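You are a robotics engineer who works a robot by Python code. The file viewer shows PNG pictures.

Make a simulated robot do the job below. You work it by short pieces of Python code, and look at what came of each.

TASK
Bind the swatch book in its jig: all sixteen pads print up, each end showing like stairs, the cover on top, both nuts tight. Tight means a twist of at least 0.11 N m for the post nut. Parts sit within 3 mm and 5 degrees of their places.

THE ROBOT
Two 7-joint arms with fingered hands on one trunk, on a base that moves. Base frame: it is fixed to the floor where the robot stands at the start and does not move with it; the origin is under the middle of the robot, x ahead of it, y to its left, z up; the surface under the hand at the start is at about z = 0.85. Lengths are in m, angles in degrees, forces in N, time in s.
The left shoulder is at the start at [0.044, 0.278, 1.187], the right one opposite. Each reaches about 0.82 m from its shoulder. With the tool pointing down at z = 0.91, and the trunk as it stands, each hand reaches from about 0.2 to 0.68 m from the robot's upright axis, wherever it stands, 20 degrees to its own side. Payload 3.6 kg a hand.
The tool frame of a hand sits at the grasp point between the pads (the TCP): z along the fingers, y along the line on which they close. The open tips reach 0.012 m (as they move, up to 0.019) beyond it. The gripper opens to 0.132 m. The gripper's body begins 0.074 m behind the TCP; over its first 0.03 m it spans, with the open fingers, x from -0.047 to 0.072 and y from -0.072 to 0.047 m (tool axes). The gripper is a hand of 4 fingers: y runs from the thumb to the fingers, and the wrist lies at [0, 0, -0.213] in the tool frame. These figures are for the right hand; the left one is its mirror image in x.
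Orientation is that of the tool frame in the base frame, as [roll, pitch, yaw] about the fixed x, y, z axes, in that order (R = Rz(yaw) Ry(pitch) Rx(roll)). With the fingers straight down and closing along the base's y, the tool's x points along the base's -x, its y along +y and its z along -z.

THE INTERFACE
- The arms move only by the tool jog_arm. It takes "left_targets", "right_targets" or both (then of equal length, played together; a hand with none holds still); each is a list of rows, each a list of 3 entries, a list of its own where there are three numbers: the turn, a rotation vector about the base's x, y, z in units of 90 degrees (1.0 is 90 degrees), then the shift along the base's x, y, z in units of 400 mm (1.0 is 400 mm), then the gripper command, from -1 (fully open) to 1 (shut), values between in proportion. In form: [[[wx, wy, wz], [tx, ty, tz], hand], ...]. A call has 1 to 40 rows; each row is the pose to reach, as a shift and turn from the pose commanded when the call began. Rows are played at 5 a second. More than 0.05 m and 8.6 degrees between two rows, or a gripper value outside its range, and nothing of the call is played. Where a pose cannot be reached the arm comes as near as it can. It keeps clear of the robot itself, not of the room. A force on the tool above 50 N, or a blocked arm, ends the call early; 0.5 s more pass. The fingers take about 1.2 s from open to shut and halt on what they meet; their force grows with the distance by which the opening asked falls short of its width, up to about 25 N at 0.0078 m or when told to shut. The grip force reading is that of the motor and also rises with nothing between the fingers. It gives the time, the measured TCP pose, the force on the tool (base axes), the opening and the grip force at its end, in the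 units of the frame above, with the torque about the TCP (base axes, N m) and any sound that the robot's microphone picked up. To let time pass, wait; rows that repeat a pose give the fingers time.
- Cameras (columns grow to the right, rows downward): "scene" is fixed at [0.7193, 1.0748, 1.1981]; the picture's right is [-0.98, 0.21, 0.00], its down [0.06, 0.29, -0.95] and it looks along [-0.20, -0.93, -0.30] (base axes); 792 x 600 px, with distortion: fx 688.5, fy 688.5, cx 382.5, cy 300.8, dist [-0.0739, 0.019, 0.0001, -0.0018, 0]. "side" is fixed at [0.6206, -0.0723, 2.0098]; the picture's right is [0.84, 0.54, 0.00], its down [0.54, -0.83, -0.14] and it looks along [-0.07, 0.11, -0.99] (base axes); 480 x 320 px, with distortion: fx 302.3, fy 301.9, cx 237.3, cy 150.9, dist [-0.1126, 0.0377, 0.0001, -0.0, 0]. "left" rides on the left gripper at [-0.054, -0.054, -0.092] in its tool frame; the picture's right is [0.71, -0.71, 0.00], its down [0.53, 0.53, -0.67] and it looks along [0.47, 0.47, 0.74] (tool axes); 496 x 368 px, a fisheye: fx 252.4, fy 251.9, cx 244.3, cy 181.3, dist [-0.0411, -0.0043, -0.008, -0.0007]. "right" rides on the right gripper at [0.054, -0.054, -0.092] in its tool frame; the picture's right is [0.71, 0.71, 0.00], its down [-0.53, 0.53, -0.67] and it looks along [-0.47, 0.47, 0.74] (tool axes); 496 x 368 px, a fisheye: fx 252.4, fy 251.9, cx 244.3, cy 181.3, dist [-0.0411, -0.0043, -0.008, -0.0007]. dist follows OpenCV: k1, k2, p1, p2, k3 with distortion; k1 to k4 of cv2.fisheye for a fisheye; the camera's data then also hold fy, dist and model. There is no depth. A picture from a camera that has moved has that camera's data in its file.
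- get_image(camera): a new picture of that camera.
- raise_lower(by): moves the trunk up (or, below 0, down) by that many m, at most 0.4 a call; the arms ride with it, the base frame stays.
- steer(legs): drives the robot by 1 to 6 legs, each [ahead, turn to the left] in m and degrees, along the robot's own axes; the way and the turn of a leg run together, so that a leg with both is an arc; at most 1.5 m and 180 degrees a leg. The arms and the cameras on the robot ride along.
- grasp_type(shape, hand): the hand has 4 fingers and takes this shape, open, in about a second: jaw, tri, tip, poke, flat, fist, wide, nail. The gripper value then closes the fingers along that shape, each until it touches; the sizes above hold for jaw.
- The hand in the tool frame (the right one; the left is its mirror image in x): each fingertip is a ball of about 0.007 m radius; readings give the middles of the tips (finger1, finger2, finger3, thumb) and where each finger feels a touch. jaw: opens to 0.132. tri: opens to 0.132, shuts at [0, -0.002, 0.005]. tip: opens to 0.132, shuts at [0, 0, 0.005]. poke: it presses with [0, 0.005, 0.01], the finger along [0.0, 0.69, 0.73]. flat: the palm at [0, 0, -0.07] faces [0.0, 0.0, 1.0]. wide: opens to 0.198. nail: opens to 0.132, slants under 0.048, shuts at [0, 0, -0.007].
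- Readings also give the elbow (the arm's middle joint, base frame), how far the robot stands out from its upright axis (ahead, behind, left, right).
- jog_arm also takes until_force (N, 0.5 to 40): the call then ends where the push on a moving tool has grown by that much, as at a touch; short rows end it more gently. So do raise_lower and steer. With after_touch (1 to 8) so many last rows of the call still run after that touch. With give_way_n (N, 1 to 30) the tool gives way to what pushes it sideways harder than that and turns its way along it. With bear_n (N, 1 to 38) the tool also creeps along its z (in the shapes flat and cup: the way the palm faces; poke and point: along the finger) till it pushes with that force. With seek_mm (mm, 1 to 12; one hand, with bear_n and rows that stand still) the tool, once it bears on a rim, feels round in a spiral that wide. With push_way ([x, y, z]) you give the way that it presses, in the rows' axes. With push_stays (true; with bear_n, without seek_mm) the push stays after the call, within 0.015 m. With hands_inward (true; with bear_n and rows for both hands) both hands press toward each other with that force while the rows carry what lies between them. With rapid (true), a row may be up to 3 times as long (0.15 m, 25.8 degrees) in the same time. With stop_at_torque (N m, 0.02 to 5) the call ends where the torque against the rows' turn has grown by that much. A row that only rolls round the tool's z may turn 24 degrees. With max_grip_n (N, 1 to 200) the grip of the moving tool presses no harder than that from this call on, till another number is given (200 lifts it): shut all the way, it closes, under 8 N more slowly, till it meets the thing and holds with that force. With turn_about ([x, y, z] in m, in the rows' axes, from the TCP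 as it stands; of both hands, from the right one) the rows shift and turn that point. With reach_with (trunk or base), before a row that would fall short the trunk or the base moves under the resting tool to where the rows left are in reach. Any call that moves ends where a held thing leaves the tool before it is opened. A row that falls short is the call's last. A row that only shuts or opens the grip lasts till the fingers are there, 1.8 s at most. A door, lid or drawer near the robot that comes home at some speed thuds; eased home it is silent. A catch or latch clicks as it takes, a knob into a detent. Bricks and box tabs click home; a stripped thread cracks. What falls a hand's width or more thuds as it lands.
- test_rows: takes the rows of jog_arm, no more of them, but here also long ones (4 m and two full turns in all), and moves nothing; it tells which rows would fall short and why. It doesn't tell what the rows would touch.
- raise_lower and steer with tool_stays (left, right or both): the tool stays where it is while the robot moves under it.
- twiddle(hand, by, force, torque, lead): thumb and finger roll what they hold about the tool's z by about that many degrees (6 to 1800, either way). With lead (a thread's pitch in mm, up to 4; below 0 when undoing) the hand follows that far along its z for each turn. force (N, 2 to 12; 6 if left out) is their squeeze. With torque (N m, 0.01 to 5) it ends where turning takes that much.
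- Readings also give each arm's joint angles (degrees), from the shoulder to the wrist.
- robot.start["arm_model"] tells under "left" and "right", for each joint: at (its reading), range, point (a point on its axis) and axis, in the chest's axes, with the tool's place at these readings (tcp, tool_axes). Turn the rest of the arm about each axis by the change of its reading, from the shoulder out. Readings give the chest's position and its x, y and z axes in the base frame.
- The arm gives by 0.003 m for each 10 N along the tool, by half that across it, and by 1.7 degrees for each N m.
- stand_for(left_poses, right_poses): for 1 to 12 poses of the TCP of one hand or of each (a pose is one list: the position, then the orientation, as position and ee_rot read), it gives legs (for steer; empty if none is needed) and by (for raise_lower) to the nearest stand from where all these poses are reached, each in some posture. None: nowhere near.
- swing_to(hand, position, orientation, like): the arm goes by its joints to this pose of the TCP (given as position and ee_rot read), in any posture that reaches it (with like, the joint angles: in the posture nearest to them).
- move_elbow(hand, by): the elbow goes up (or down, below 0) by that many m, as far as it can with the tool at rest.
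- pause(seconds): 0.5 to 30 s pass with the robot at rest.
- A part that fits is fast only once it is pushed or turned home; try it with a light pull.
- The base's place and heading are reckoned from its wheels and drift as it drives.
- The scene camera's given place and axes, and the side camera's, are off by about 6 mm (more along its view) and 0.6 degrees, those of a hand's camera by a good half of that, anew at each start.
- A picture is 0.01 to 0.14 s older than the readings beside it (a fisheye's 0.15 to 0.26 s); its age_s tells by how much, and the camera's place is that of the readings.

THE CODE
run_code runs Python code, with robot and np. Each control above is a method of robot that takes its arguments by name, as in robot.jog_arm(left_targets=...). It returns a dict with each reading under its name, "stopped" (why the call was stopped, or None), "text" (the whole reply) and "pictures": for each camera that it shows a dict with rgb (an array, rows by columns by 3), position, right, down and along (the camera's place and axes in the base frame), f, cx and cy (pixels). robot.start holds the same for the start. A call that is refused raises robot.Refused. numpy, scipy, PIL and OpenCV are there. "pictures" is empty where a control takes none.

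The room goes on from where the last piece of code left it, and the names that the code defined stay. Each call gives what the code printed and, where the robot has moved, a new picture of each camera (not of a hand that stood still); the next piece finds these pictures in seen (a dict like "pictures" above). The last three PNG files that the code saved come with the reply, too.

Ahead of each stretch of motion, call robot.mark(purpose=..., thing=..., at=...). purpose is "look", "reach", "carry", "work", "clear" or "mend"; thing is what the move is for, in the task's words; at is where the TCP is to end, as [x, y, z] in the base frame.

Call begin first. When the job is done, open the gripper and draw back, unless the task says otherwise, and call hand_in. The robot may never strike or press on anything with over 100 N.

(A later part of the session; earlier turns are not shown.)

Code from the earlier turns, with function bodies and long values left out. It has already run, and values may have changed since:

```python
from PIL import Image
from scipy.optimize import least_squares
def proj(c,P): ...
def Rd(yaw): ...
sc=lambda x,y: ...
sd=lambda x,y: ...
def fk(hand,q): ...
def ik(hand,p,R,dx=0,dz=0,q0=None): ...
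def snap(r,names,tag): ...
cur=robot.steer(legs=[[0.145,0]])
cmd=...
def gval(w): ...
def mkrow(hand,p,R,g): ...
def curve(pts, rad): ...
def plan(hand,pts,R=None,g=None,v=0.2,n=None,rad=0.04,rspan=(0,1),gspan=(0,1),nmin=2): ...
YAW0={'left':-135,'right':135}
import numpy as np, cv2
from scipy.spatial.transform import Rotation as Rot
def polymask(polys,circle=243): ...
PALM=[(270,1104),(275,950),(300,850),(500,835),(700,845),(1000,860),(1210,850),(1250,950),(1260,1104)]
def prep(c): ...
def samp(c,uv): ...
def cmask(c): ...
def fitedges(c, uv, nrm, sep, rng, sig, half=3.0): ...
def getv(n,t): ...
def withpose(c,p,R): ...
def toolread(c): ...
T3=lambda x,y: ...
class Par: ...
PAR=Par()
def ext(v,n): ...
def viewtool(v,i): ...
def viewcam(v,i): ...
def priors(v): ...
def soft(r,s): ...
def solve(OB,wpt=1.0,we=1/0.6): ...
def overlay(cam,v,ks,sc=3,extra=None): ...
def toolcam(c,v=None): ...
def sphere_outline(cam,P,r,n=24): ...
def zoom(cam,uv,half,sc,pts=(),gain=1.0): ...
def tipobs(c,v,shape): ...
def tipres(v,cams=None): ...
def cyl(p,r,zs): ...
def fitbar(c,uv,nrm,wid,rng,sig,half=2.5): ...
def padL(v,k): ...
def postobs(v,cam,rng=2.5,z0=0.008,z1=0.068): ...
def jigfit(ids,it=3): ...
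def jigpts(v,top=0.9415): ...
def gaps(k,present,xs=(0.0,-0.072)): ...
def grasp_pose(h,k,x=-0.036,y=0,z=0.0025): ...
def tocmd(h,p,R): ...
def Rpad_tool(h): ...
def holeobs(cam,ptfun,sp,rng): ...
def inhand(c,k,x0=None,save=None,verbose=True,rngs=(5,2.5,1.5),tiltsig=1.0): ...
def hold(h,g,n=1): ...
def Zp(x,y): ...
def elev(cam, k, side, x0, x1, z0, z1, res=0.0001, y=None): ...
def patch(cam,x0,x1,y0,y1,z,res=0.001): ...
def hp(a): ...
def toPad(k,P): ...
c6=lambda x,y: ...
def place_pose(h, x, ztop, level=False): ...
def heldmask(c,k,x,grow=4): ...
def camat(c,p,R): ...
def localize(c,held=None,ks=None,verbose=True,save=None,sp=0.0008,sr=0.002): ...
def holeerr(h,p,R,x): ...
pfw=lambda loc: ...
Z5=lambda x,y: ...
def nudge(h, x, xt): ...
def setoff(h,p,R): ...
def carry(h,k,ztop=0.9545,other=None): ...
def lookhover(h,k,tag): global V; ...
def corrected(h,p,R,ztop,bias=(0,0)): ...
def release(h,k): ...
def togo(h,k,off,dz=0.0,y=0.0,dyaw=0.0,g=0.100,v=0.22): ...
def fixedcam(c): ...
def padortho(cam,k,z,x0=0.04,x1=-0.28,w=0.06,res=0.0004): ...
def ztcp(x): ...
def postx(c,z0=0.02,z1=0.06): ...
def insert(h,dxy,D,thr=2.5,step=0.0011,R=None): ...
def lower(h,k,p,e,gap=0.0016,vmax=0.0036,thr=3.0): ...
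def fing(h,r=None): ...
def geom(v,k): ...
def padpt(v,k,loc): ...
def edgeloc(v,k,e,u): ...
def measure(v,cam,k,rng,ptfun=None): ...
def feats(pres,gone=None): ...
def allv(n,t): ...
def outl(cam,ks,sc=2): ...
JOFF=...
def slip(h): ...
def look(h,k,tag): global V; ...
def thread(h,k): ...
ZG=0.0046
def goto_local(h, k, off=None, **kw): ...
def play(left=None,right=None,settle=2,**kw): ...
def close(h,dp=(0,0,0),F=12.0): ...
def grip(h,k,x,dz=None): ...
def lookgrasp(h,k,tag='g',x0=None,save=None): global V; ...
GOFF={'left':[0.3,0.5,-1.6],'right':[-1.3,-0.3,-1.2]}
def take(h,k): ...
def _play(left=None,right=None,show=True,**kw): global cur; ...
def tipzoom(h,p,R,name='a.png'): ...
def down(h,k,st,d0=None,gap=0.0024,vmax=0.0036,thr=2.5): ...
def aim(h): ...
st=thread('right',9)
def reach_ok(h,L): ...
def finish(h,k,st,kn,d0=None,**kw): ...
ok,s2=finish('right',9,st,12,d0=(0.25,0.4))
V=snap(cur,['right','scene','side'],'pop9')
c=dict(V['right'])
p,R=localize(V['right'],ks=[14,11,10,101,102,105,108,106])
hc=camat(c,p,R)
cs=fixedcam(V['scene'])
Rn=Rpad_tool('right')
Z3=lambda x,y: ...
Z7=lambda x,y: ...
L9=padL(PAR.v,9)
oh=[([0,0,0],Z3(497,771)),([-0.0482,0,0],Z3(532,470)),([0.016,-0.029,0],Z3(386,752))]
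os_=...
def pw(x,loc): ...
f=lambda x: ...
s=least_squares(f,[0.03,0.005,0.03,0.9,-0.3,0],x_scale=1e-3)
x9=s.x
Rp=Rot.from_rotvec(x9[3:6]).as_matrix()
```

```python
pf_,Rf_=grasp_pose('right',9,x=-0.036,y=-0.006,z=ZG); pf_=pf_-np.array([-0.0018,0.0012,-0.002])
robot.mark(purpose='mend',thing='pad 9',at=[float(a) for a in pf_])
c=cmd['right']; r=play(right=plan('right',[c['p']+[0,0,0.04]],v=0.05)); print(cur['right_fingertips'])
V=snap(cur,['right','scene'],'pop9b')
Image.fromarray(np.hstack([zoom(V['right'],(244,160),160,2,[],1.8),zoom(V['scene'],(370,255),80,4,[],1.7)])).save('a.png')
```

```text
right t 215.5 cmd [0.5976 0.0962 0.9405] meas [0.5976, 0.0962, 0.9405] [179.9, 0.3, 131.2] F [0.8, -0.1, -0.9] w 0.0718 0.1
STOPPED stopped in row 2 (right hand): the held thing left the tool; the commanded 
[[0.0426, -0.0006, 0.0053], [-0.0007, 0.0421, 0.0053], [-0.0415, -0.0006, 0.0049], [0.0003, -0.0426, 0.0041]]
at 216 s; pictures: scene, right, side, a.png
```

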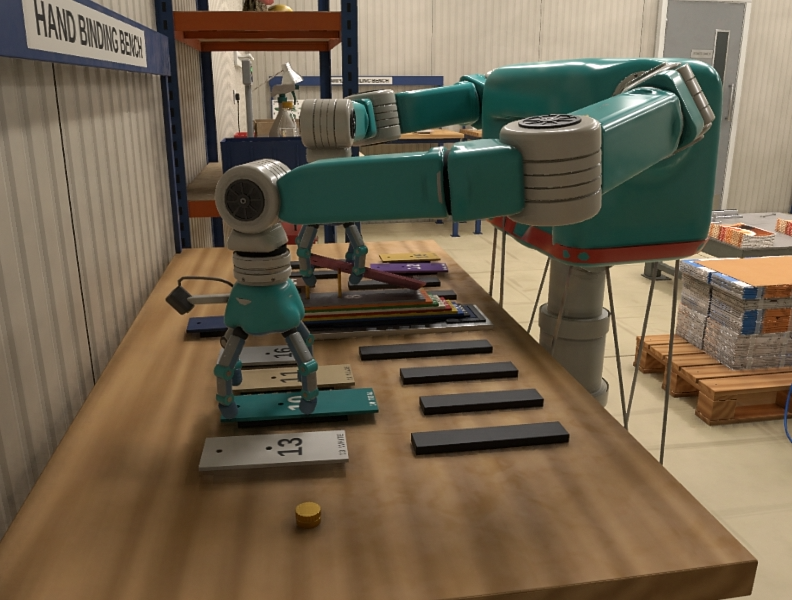

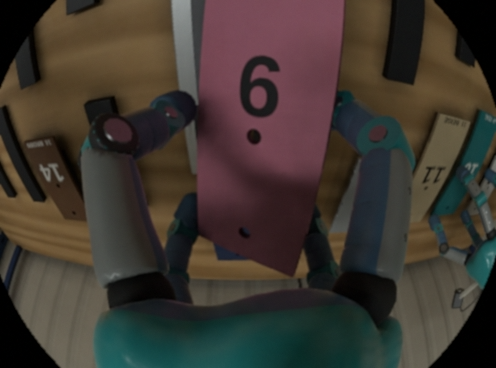

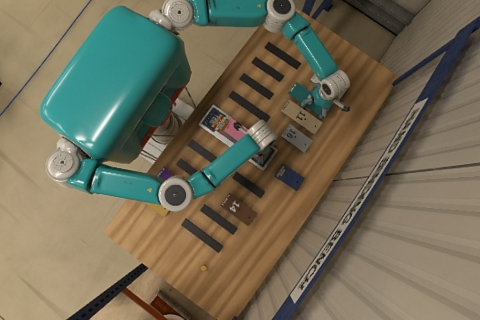

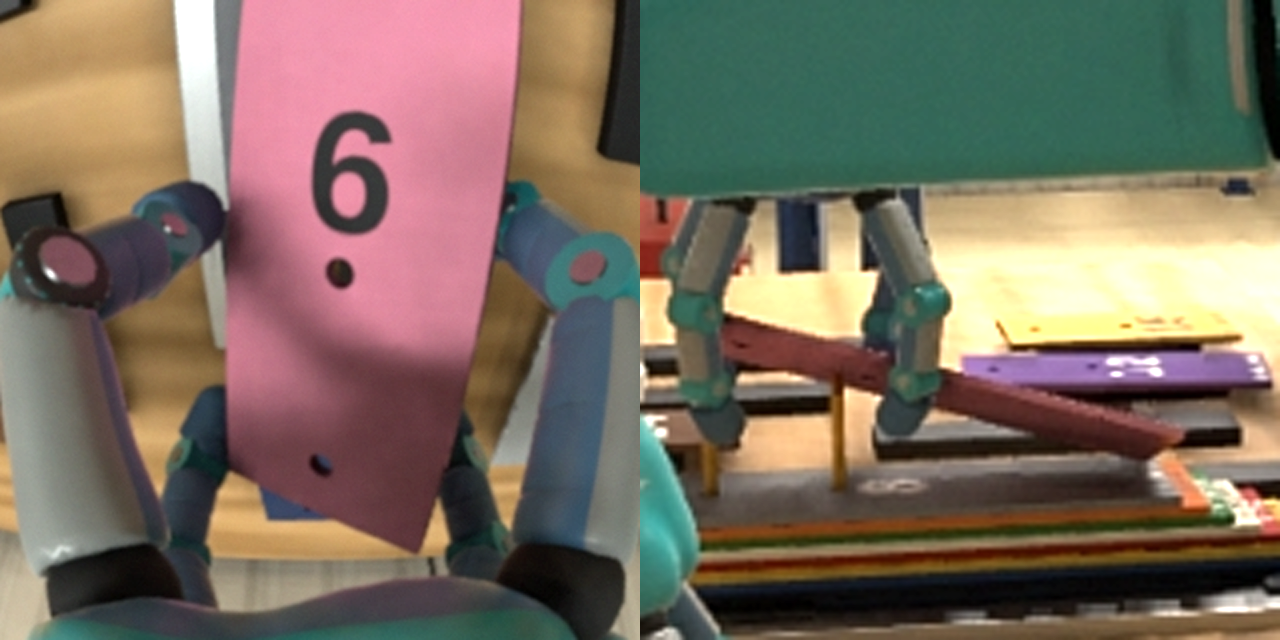

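```python
import inspect
print(cur['text'])
Image.fromarray(cv2.resize(V['right']['rgb'],None,fx=2.4,fy=2.4,interpolation=cv2.INTER_CUBIC)).save('a.png')
uv=proj(fixedcam(V['scene']) if False else V['scene'],np.array([[0.57,0.097,0.92]]))[0]; print(uv)
Image.fromarray(zoom(V['scene'],uv,110,5,[],1.0)).save('b.png')
print(x9)
```

```text
clock: 215.5
left_position: [0.7038, 0.3771, 0.8841]
left_ee_rot: [-179.7, 0.0, -138.9]
left_force: [-1.1, -0.9, -0.2]
left_wrist_torque: [-0.01, 0.0, -0.03]
left_grip_width: 0.0952
left_gripper_force: 0.1
left_shape: jaw
left_fingertips: [[-0.0545, 0.0008, 0.0048], [-0.0003, 0.0548, 0.0044], [0.0545, 0.0001, 0.0056], [0.0003, -0.0553, 0.0049]]
left_joint angles: [65.3, 54.6, -62.0, 67.4, -97.5, 84.8, -24.5]
left_elbow: [0.4307, 0.4691, 1.1255]
right_position: [0.5976, 0.0962, 0.9405]
right_ee_rot: [179.9, 0.3, 131.2]
right_force: [0.8, -0.1, -0.9]
right_wrist_torque: [0.0, 0.0, 0.0]
right_grip_width: 0.0718
right_gripper_force: 0.1
right_shape: jaw
right_fingertips: [[0.0426, -0.0006, 0.0053], [-0.0007, 0.0421, 0.0053], [-0.0415, -0.0006, 0.0049], [0.0003, -0.0426, 0.0041]]
right_joint angles: [89.0, 1.2, -67.5, 57.8, 80.4, -91.8, 31.2]
right_elbow: [0.4801, -0.1715, 1.1504]
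right joints allow a turn about the tool's z of: [140.0, -200.0]
trunk travel left (down, up): [-0.442, 0.234]
robot x, y, heading: [0.1455, -0.0, 0.1]
stands out: [0.668, 0.26, 0.535, 0.356]
chest position: [0.1484, -0.0, 1.165]
chest axes: [[0.9997, 0.0001, -0.0242], [-0.0001, 1.0, 0.0], [0.0242, 0.0, 0.9997]]
stopped in row 2 (right hand): the held thing left the tool; the commanded pose is now the measured one
[344.3213 282.4857]
[ 0.0237  0.0002  0.0331  0.9036 -0.3286  0.0588]
at 216 s; pictures: a.png, b.png
```

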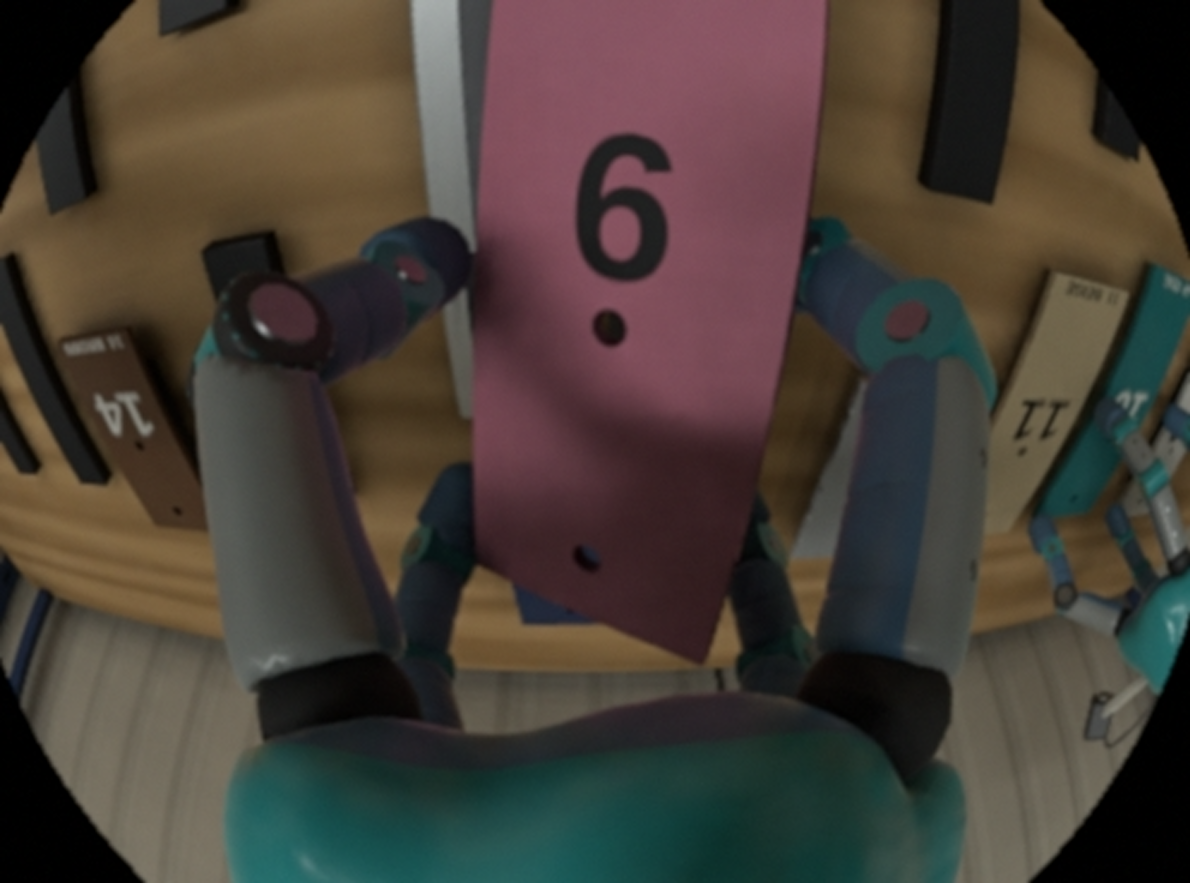

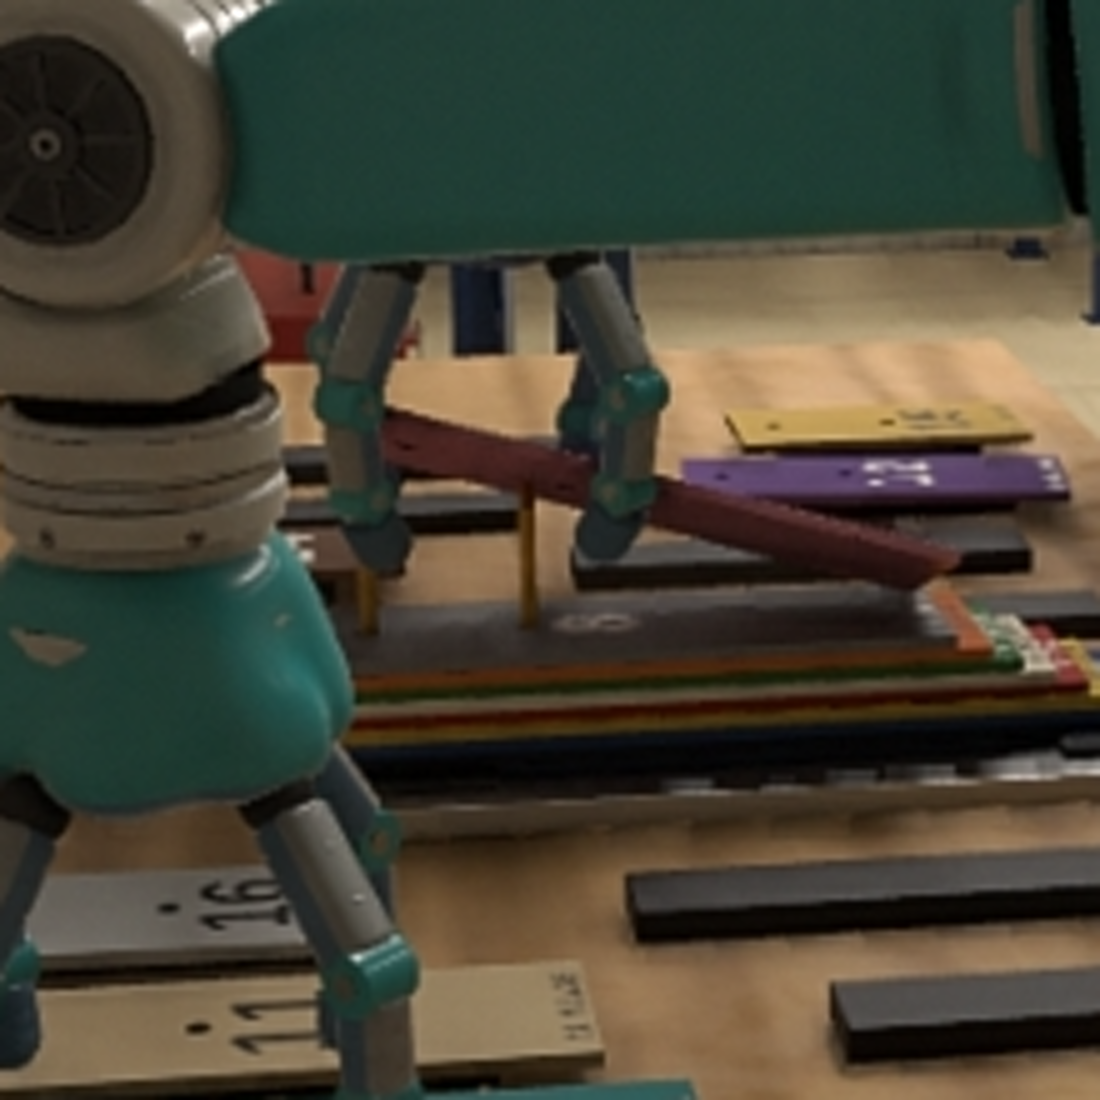

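```python
h='right'; pT,RT=toolread(V['right']); print(pT, JOFF['right'])
camh=camat(V['right'],pT,RT); cs=fixedcam(V['scene'])
L9=padL(PAR.v,9) if True else 0.18
print(L9, PAR.v['dim'])
x0s,y0s=344-110,282-110
oh=[([0,0,0],(587,556)),([-0.0482,0,0],(609,327)),([0.016,-0.029,0],(477,563)),([0.016,0.029,0],(706,663))]
os_=[([0,0,-0.004],(403,447)),([-0.0482,0,-0.004],(563,486)),([0.016-L9,0.029,-0.002],(958,562)),([0.016-L9,-0.029,-0.004],(916,588))]
def W(x,loc): return np.atleast_2d(loc)@Rot.from_euler('xyz',x[3:6]).as_matrix().T+x[:3]
def res(x):
    r=[(proj(camh,W(x,l))[0]-((np.array(u)+.5)/2.4-.5)) for l,u in oh]+[(proj(cs,W(x,l))[0]-((np.array(u)+.5)/5-.5+[x0s,y0s])) for l,u in os_]
    return np.concatenate(r)
s=least_squares(res,[0.62,0.096,0.96,0.5,-0.3,-0.06],x_scale=[1e-3]*3+[0.01]*3); xw=s.x
print(xw[:3],np.degrees(xw[3:]),res(xw).round(1))
Rw=Rot.from_euler('xyz',xw[3:6]).as_matrix()
for nm,P in [('post0',np.r_[padpt(PAR.v,0,[[0,0,0]])[0][:2],0.9425]),('post1',np.r_[padpt(PAR.v,0,[[-0.0482,0,0]])[0][:2],0.9425])]+[('tip%d'%i,pT+RT@t) for i,t in enumerate(V['right']['tips'])]:
    print(nm,P.round(4),'in pad frame mm',((P-xw[:3])@Rw*1000).round(1))
print('corners',W(xw,[[0.016,-0.029,-0.004],[0.016,0.029,-0.004],[0.016-L9,-0.029,-0.004],[0.016-L9,0.029,-0.004]]))
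print('pad8 tail',padpt(PAR.v,0,[[0.016-padL(PAR.v,8),-0.029,0],[0.016-padL(PAR.v,8),0.029,0]]))
t=np.linspace(0,1,40)[:,None]; cn=np.array([[0.016,-0.029,0],[0.016,0.029,0],[0.016-L9,0.029,0],[0.016-L9,-0.029,0]])
E=np.vstack([cn[i]*(1-t)+cn[(i+1)%4]*t for i in range(4)])
Image.fromarray(zoom(camh,(244,180),180,3,[(W(xw,E),(255,255,0))],1.5)).save('a.png')
Image.fromarray(zoom(cs,(355,275),80,7,[(W(xw,E),(255,255,0)),(W(xw,E-[0,0,0.004]),(0,255,255))],1.5)).save('b.png')
```

```text
[0.5974 0.0962 0.9399] [array([-0.002 ,  0.0017, -0.0012]), array([0.    , 0.    , 0.0009])]
0.1801565839497969 [0.058  0.2589 0.0098 0.0969 0.8625 0.004  0.016  0.0482]
[0.6209 0.0931 0.958 ] [ 29.1936 -15.4722  -8.3949] [ 0.4  0.   0.8 -1.5 -1.   0.9 -0.1 -0.8 -1.  -0.7 -1.3 -0.6 -0.9 -2.8 -1.6  1.5]
post0 [0.632  0.0942 0.9425] in pad frame mm [  6.2  -6.3 -16.8]
post1 [0.5839 0.0971 0.9425] in pad frame mm [-40.1  -3.7  -3.6]
tip0 [0.5689 0.1278 0.9344] in pad frame mm [-60.8  19.6 -19.7]
tip1 [0.6296 0.1234 0.9347] in pad frame mm [ -2.3  15.8 -35.8]
tip2 [0.6243 0.0646 0.9352] in pad frame mm [  1.2 -35.9  -7.4]
tip3 [0.5652 0.0683 0.9357] in pad frame mm [-55.6 -32.3   9.2]
corners [[0.6374 0.0671 0.9453]
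 [0.6374 0.1182 0.9725]
 [0.4657 0.0924 0.8972]
 [0.4656 0.1436 0.9245]]
pad8 tail [[0.4566 0.0757 0.8632]
 [0.46   0.1336 0.8632]]
at 216 s; pictures: a.png, b.png
```

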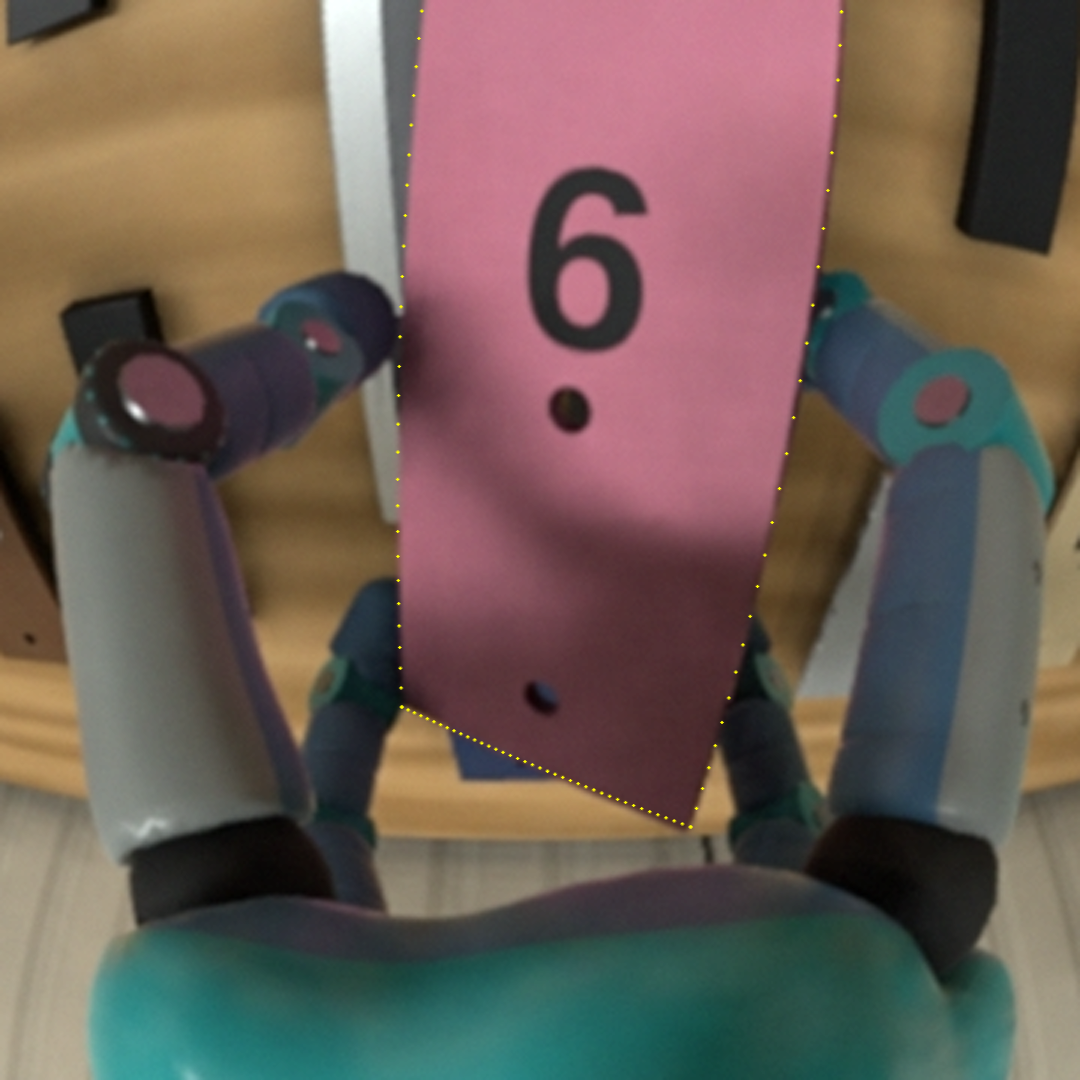

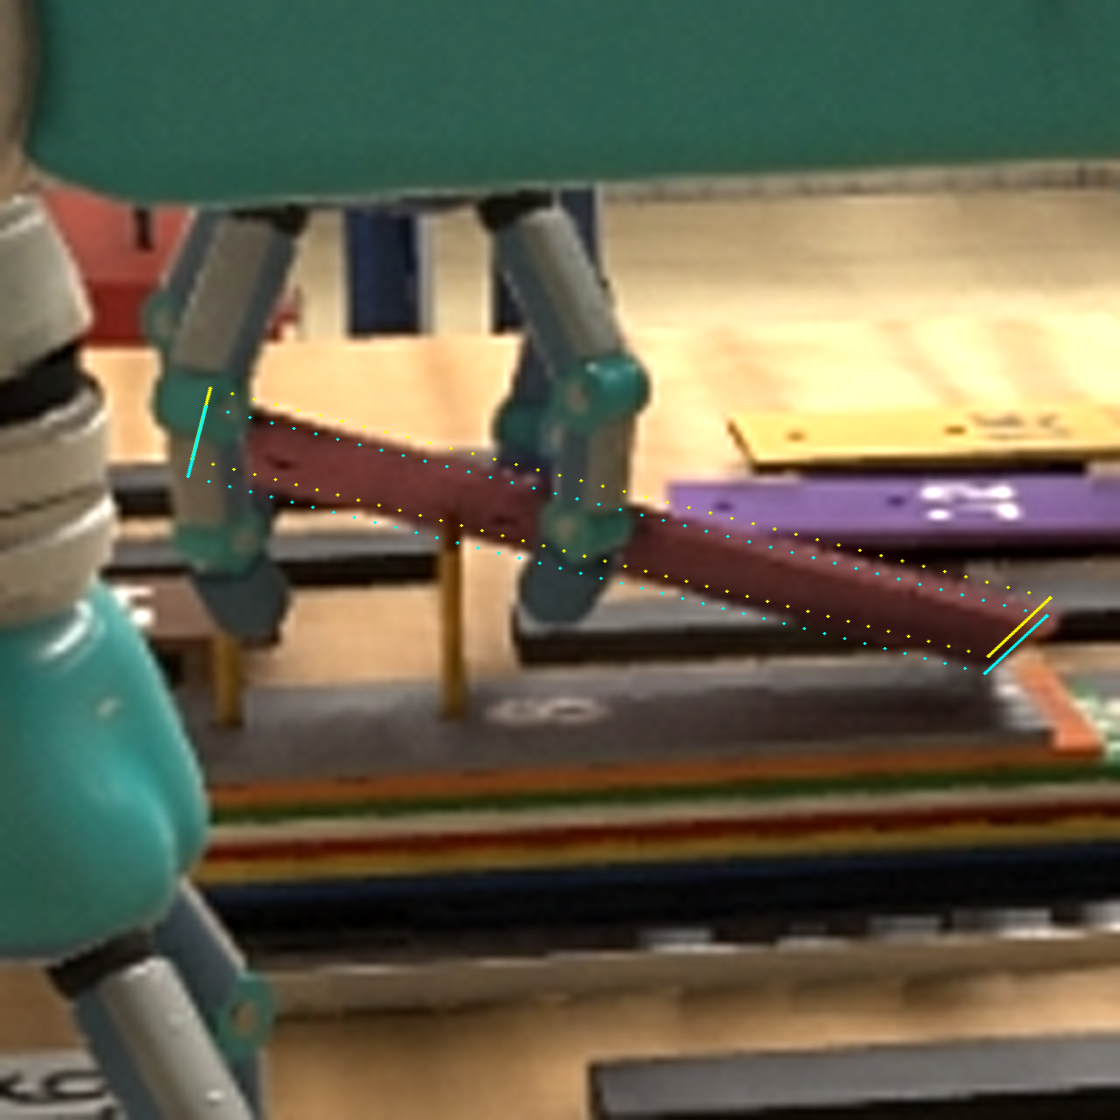

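```python
h='right'; c=cmd[h]
def flatpose(yaw=-8.0,pitch=-22.4,dy=0.002):
    Rp=Rot.from_euler('xyz',[0,pitch,yaw],degrees=True).as_matrix()
    o=np.array([0.5845,0.0971,0.9425])-Rp@np.array([-0.040,-dy,-0.004])
    return o+Rp@np.array([-0.036,0,0.0045]),Rp@Rd(YAW0['right'])
pg,Rg=flatpose(); print(pg,Rot.from_matrix(Rg).as_euler('xyz',degrees=True))
print('reach',reach_ok(h,plan(h,[pg-JOFF[h][0]],Rg,n=6)))
robot.mark(purpose='mend',thing='pad 9',at=[0.6046,0.0962,0.9395])
L=[(c['p']+np.array([0.007,0.0,-0.001])*(i+1)/8,c['R'],gval(0.072+0.0035*(i+1))) for i in range(8)]
r=play(right=L,settle=2); fing(h)
V=snap(cur,['right','scene'],'flat9')
Image.fromarray(cv2.resize(V['right']['rgb'],None,fx=2.4,fy=2.4,interpolation=cv2.INTER_CUBIC)).save('a.png')
Image.fromarray(zoom(V['scene'],(355,275),80,7,[],1.5)).save('b.png')
```

```text
[0.5852 0.099  0.9519] [163.7513  15.632  124.7548]
reach True
right t 219.1 cmd [0.6046 0.0962 0.9395] meas [0.6044, 0.0977, 0.9397] [179.9, 0.3, 131.2] F [0.36, -0.17, 0.05] w 0.099 0.0
 touch z None
at 219 s; pictures: scene, right, side, a.png, b.png
```

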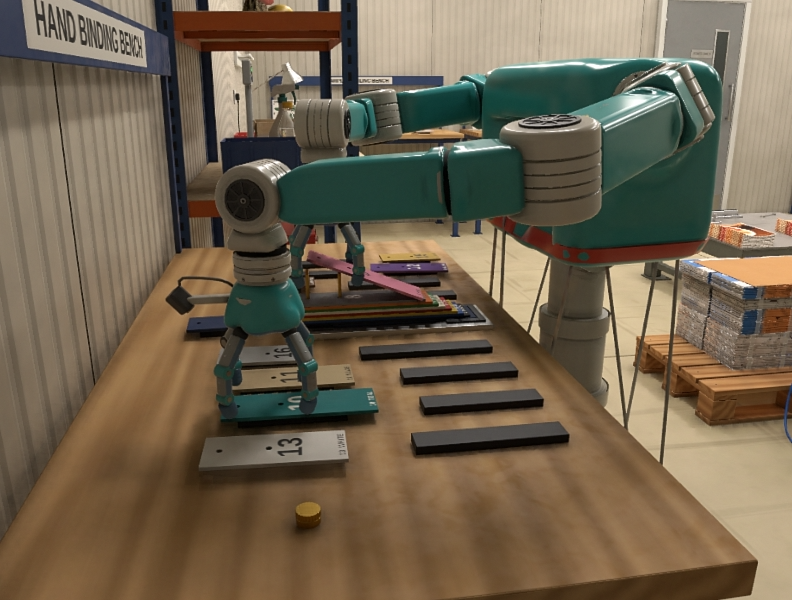

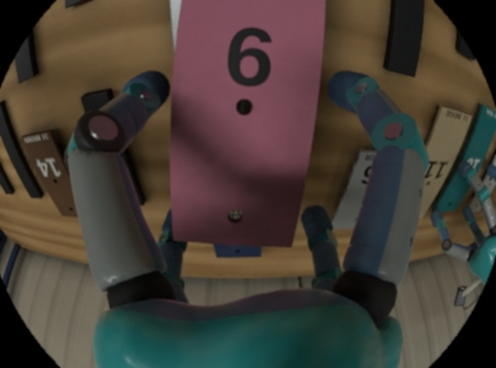

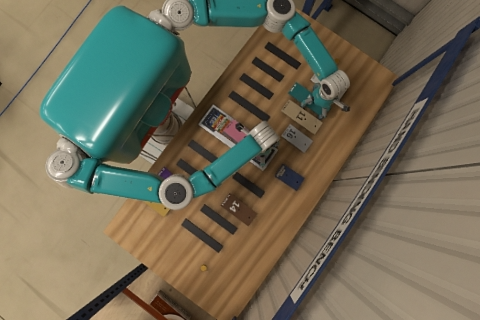

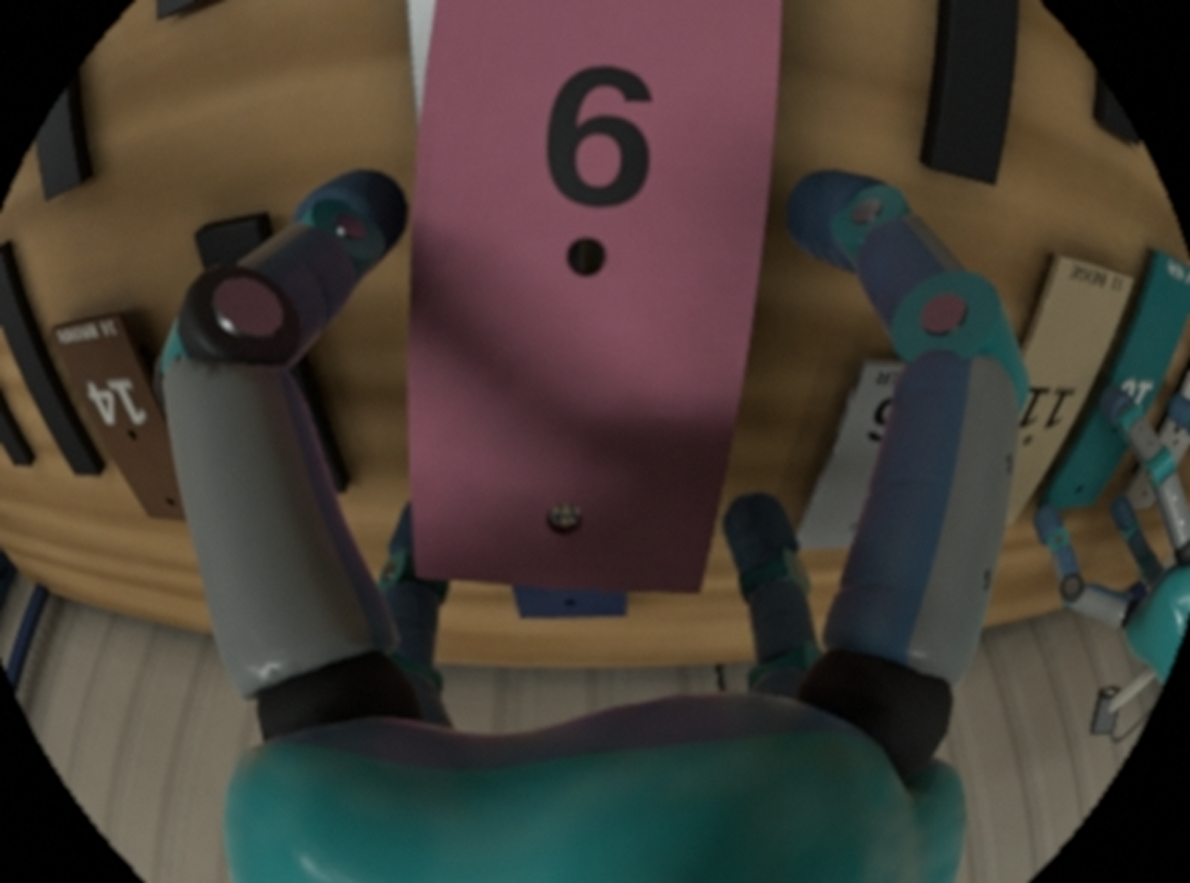

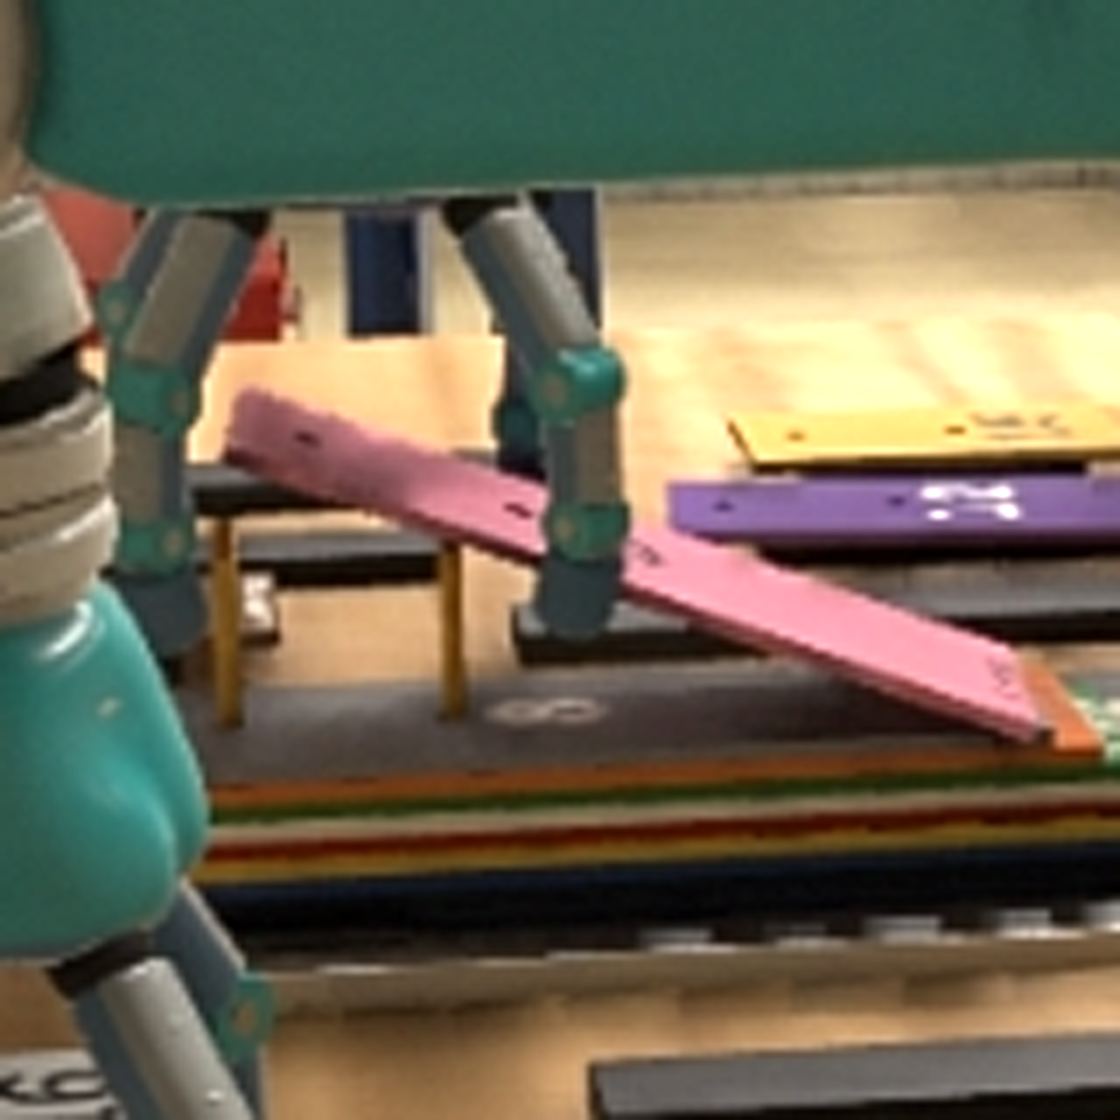

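```python
pT,RT=toolread(V['right']); camh=camat(V['right'],pT,RT); cs=fixedcam(V['scene'])
oh=[([0,0,0],(564,517)),([-0.0482,0,0],(586,256)),([0.016,-0.029,0],(415,578)),([0.016,0.029,0],(701,592))]
os_=[([0,0,0],(308,439)),([-0.0482,0,0],(518,510)),([0.016-L9,0.029,0],(1050,727)),([0.016-L9,-0.029,0],(1012,647)),([0.016,0.029,0],(222,447)),([0.016,-0.029,0],(243,388))]
def res(x):
    r=[(proj(camh,W(x,l))[0]-((np.array(u)+.5)/2.4-.5)) for l,u in oh]+[(proj(cs,W(x,l))[0]-((np.array(u)+.5)/7-.5+[355-80,275-80])) for l,u in os_]
    return np.concatenate(r)
s=least_squares(res,[0.62,0.096,0.96,0.0,-0.38,-0.06],x_scale=[1e-3]*3+[0.01]*3); xw=s.x
print(xw[:3],np.degrees(xw[3:]),res(xw).round(1))
def report(xw):
    Rw=Rot.from_euler('xyz',xw[3:6]).as_matrix()
    for nm,P in [('post0',np.r_[padpt(PAR.v,0,[[0,0,0]])[0][:2]+[0.00075,0],0.9425]),('post1',np.r_[padpt(PAR.v,0,[[-0.0482,0,0]])[0][:2]+[0.00075,0],0.9425])]+[('tip%d'%i,pT+RT@t) for i,t in enumerate(V['right']['tips'])]:
        print(nm,P.round(4),'in pad frame mm',((P-xw[:3])@Rw*1000).round(1))
    print('corners',W(xw,[[0.016,-0.029,-0.004],[0.016,0.029,-0.004],[0.016-L9,-0.029,-0.004],[0.016-L9,0.029,-0.004]]))
report(xw)
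# to in-hand pose and refine on edges
Rn=Rpad_tool('right'); Rw=Rot.from_euler('xyz',xw[3:6]).as_matrix()
xi=np.r_[Rn.T@RT.T@(xw[:3]-pT),Rot.from_matrix(Rn.T@RT.T@Rw).as_rotvec()]
print(xi)
xr=inhand(V['right'],9,x0=xi,save='a.png',rngs=(3,2,1.5),tiltsig=1.5)
xw2=np.r_[pT+RT@Rn@xr[:3],Rot.from_matrix(RT@Rn@Rot.from_rotvec(xr[3:6]).as_matrix()).as_euler('xyz')]
print(xw2[:3],np.degrees(xw2[3:])); report(xw2)
Image.fromarray(zoom(cs,(355,275),80,7,[(W(xw2,E),(255,255,0)),(W(xw2,E-[0,0,0.004]),(0,255,255))],1.5)).save('b.png')
```

```text
[0.6149 0.091  0.9584] [ -0.5452 -20.3493  -8.9689] [ 0.1  0.6  0.1 -1.1  0.2 -0.7 -0.1 -0.1 -0.8 -0.3 -0.1  0.  -2.  -0.6 -0.2 -0.4 -0.1 -0.1 -0.7 -1.1]
post0 [0.6327 0.0942 0.9425] in pad frame mm [ 10.6   6.2 -20.8]
post1 [0.5846 0.0971 0.9425] in pad frame mm [-34.4   1.4  -4.1]
tip0 [0.567  0.1402 0.9349] in pad frame mm [-59.7  41.2  -2.5]
tip1 [0.6466 0.1346 0.935 ] in pad frame mm [ 14.9  48.3 -30. ]
tip2 [0.6408 0.0557 0.9349] in pad frame mm [ 21.  -30.4 -33.1]
tip3 [0.5615 0.0604 0.9352] in pad frame mm [-53.  -38.5  -5.4]
corners [[0.6264 0.0597 0.9604]
 [0.6357 0.117  0.9599]
 [0.4596 0.0861 0.8978]
 [0.4688 0.1433 0.8973]]
[ 0.0111 -0.0059  0.0187 -0.0236 -0.35   -0.0911]
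inhand right 9 hole0 mm [11.8  -6.07 18.37] rot [ -0.85 -20.18  -5.28] r 3.12 {'e0': (22, 0.07, 0.24), 'e2': (41, -0.06, 0.14), 'e3': (34, -0.05, 0.3), 'h0': (20, -0.0, 0.16)}
[0.6156 0.0908 0.9581] [ -0.0041 -20.4533  -9.1268]
post0 [0.6327 0.0942 0.9425] in pad frame mm [  9.9   6.1 -20.3]
post1 [0.5846 0.0971 0.9425] in pad frame mm [-35.    1.3  -3.5]
tip0 [0.567  0.1402 0.9349] in pad frame mm [-60.4  41.1  -2.2]
tip1 [0.6466 0.1346 0.935 ] in pad frame mm [ 14.1  48.2 -29.9]
tip2 [0.6408 0.0557 0.9349] in pad frame mm [ 20.4 -30.6 -32.4]
tip3 [0.5615 0.0604 0.9352] in pad frame mm [-53.5 -38.6  -4.4]
corners [[0.6272 0.0595 0.9599]
 [0.6364 0.1168 0.9599]
 [0.4605 0.0863 0.8969]
 [0.4697 0.1436 0.8969]]
at 219 s; pictures: a.png, b.png
```

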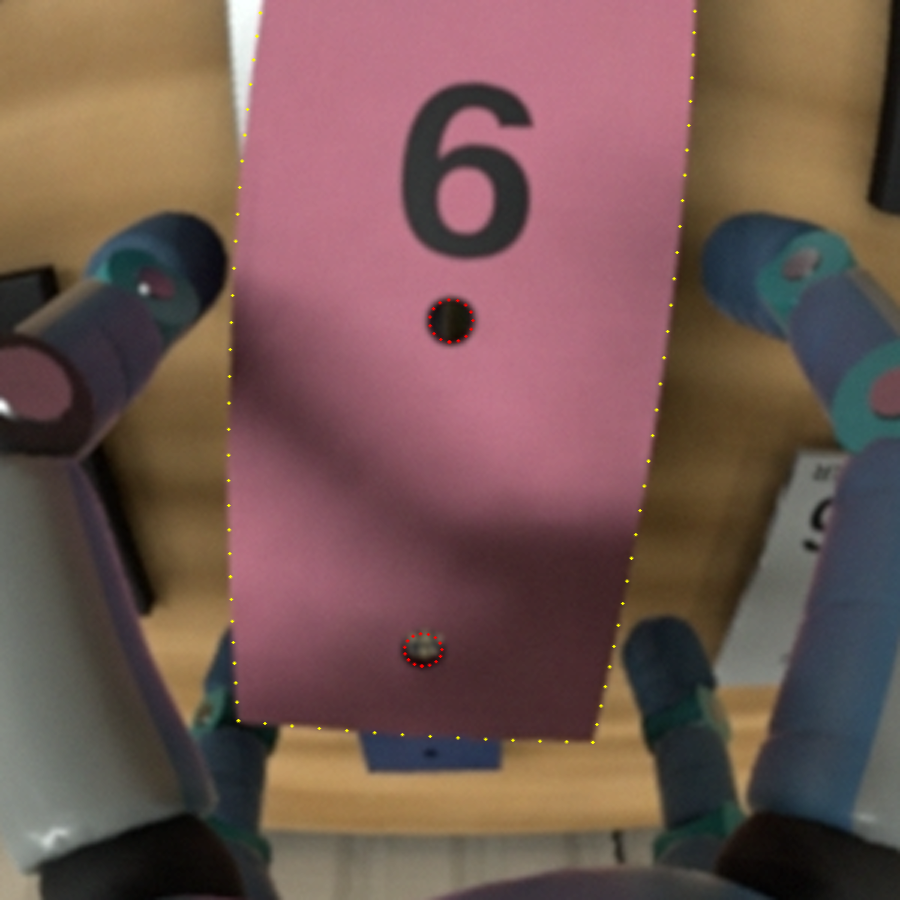

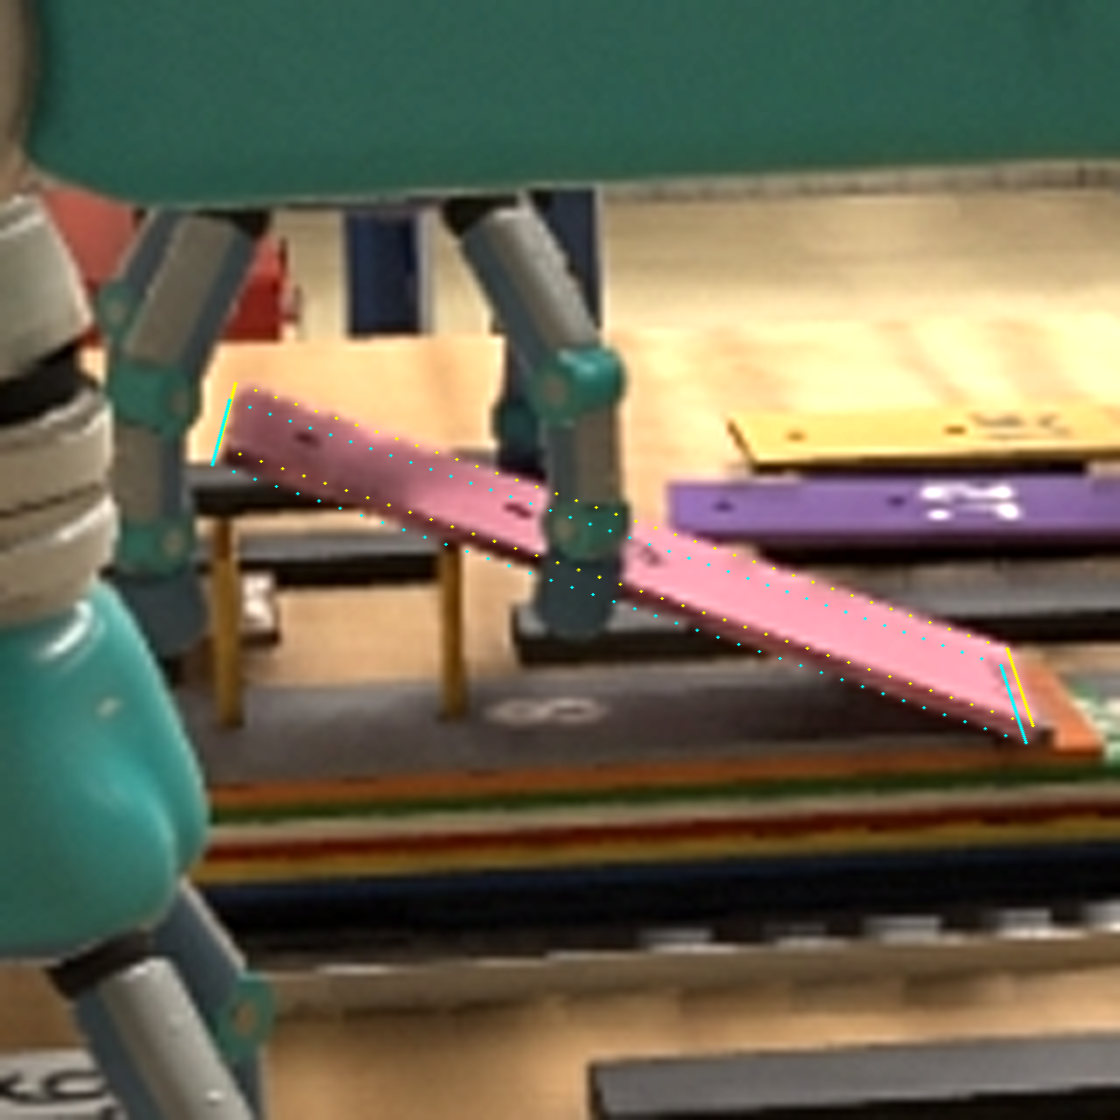

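```python
h='right'; c=cmd[h]
Rw=Rot.from_euler('xyz',[0,-20.8,-9.1],degrees=True).as_matrix(); o=xw2[:3]+[0,0,0.0]
pg=o+Rw@np.array([-0.0365,0,0.0046]); Rg=Rw@Rd(YAW0[h])
dR=Rg@RT.T
# rear tips' middle as the pivot
piv=Rpad_tool(h)@np.array([-0.040,0,-0.005]); a0=pT+RT@piv; a1=pg+Rg@piv
e0=Rot.from_matrix(RT@Rpad_tool(h)).as_euler('xyz'); e1=Rot.from_matrix(Rw).as_euler('xyz'); print(np.degrees(e0),np.degrees(e1))
ss=lambda t,a,b:(lambda x:3*x*x-2*x**3)(np.clip((t-a)/(b-a),0,1))
n=10; L=[]
for i in range(1,n+1):
    t=i/n; u1=ss(t,0,0.4); u2=ss(t,0.15,1)
    e=np.array([e0[0]+(e1[0]-e0[0])*u2,e0[1]+(e1[1]-e0[1])*u2,e0[2]+(e1[2]-e0[2])*u1]); R=Rot.from_euler('xyz',e).as_matrix()@Rd(YAW0[h])
    d=Rw.T@(a1-a0); a=a0+Rw@(d*[u2,u1,u2]); p=a-R@piv
    tips=np.array([[0.059,0,0.005],[0,0.059,0.005],[-0.059,0,0.005],[0,-0.059,0.005]])
    print(i,(((p+tips@R.T)-o)@Rw*1000).round(0).tolist())
    L.append((c['p']+(p-pT),R@RT.T@c['R'],gval(0.104)))
print(L[-1][0],reach_ok(h,L))
robot.mark(purpose='mend',thing='pad 9',at=[float(a) for a in L[-1][0]])
r=play(right=L,settle=2,until_force=None) if False else play(right=L,settle=2)
x=lookgrasp(h,9,'m',x0=np.array([0.0365,0,-0.0046,0.004,0,0,0]),save='a.png'); print(ztcp(x))
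x_b=inhand(V[h],9,x0=x,rngs=(2,1.5),tiltsig=2.0); print(ztcp(x_b)); print(cur['right_fingertips'])
```

```text
[-0.1164 -0.2549 -3.8076] [ -0.  -20.8  -9.1]
1 [[-62.0, 42.0, -2.0], [16.0, 49.0, -31.0], [22.0, -34.0, -33.0], [-56.0, -41.0, -4.0]]
2 [[-61.0, 42.0, -2.0], [17.0, 46.0, -31.0], [21.0, -37.0, -33.0], [-57.0, -41.0, -4.0]]
3 [[-61.0, 42.0, -3.0], [18.0, 43.0, -30.0], [19.0, -40.0, -30.0], [-60.0, -42.0, -3.0]]
4 [[-63.0, 42.0, -3.0], [17.0, 42.0, -26.0], [17.0, -42.0, -26.0], [-63.0, -42.0, -2.0]]
5 [[-66.0, 42.0, -2.0], [15.0, 42.0, -21.0], [15.0, -42.0, -21.0], [-66.0, -42.0, -2.0]]
6 [[-69.0, 42.0, -2.0], [13.0, 42.0, -15.0], [13.0, -42.0, -15.0], [-69.0, -42.0, -2.0]]
7 [[-73.0, 42.0, -1.0], [10.0, 42.0, -10.0], [10.0, -42.0, -10.0], [-73.0, -42.0, -1.0]]
8 [[-75.0, 42.0, -1.0], [8.0, 42.0, -5.0], [8.0, -42.0, -5.0], [-75.0, -42.0, -1.0]]
9 [[-77.0, 42.0, -1.0], [6.0, 42.0, -2.0], [6.0, -42.0, -2.0], [-77.0, -42.0, -0.0]]
10 [[-78.0, 42.0, -0.0], [5.0, 42.0, -0.0], [5.0, -42.0, -0.0], [-78.0, -42.0, -0.0]]
[0.5806 0.0951 0.9493] True
right t 221.6 cmd [0.5806 0.0951 0.9493] meas [0.5798, 0.0957, 0.9505] [164.8, 14.4, 124.0] F [-0.07, -0.25, 0.31] w 0.1021 0.1
inhand right 9 hole0 mm [38.31  0.6  -4.24] rot [-0.04  0.46 -0.08] r 3.22 {'e0': (21, -0.04, 0.19), 'e2': (37, 0.02, 0.09), 'e3': (40, -0.02, 0.29), 'h0': (16, 0.59, 0.87), 'h1': (18, -0.1, 0.25)}
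-0.004080053655137074
inhand right 9 hole0 mm [38.31  0.62 -4.24] rot [-0.25  0.49 -0.09] r 3.22 {'e0': (21, -0.08, 0.2), 'e2': (37, 0.03, 0.09), 'e3': (40, -0.01, 0.28), 'h0': (16, 0.57, 0.88), 'h1': (18, -0.09, 0.23)}
-0.004079149735561015
[[0.0585, -0.0002, 0.0047], [0.0001, 0.0575, 0.0048], [-0.0576, -0.0006, 0.0052], [-0.0001, -0.0573, 0.005]]
at 222 s; pictures: scene, right, side, a.png
```

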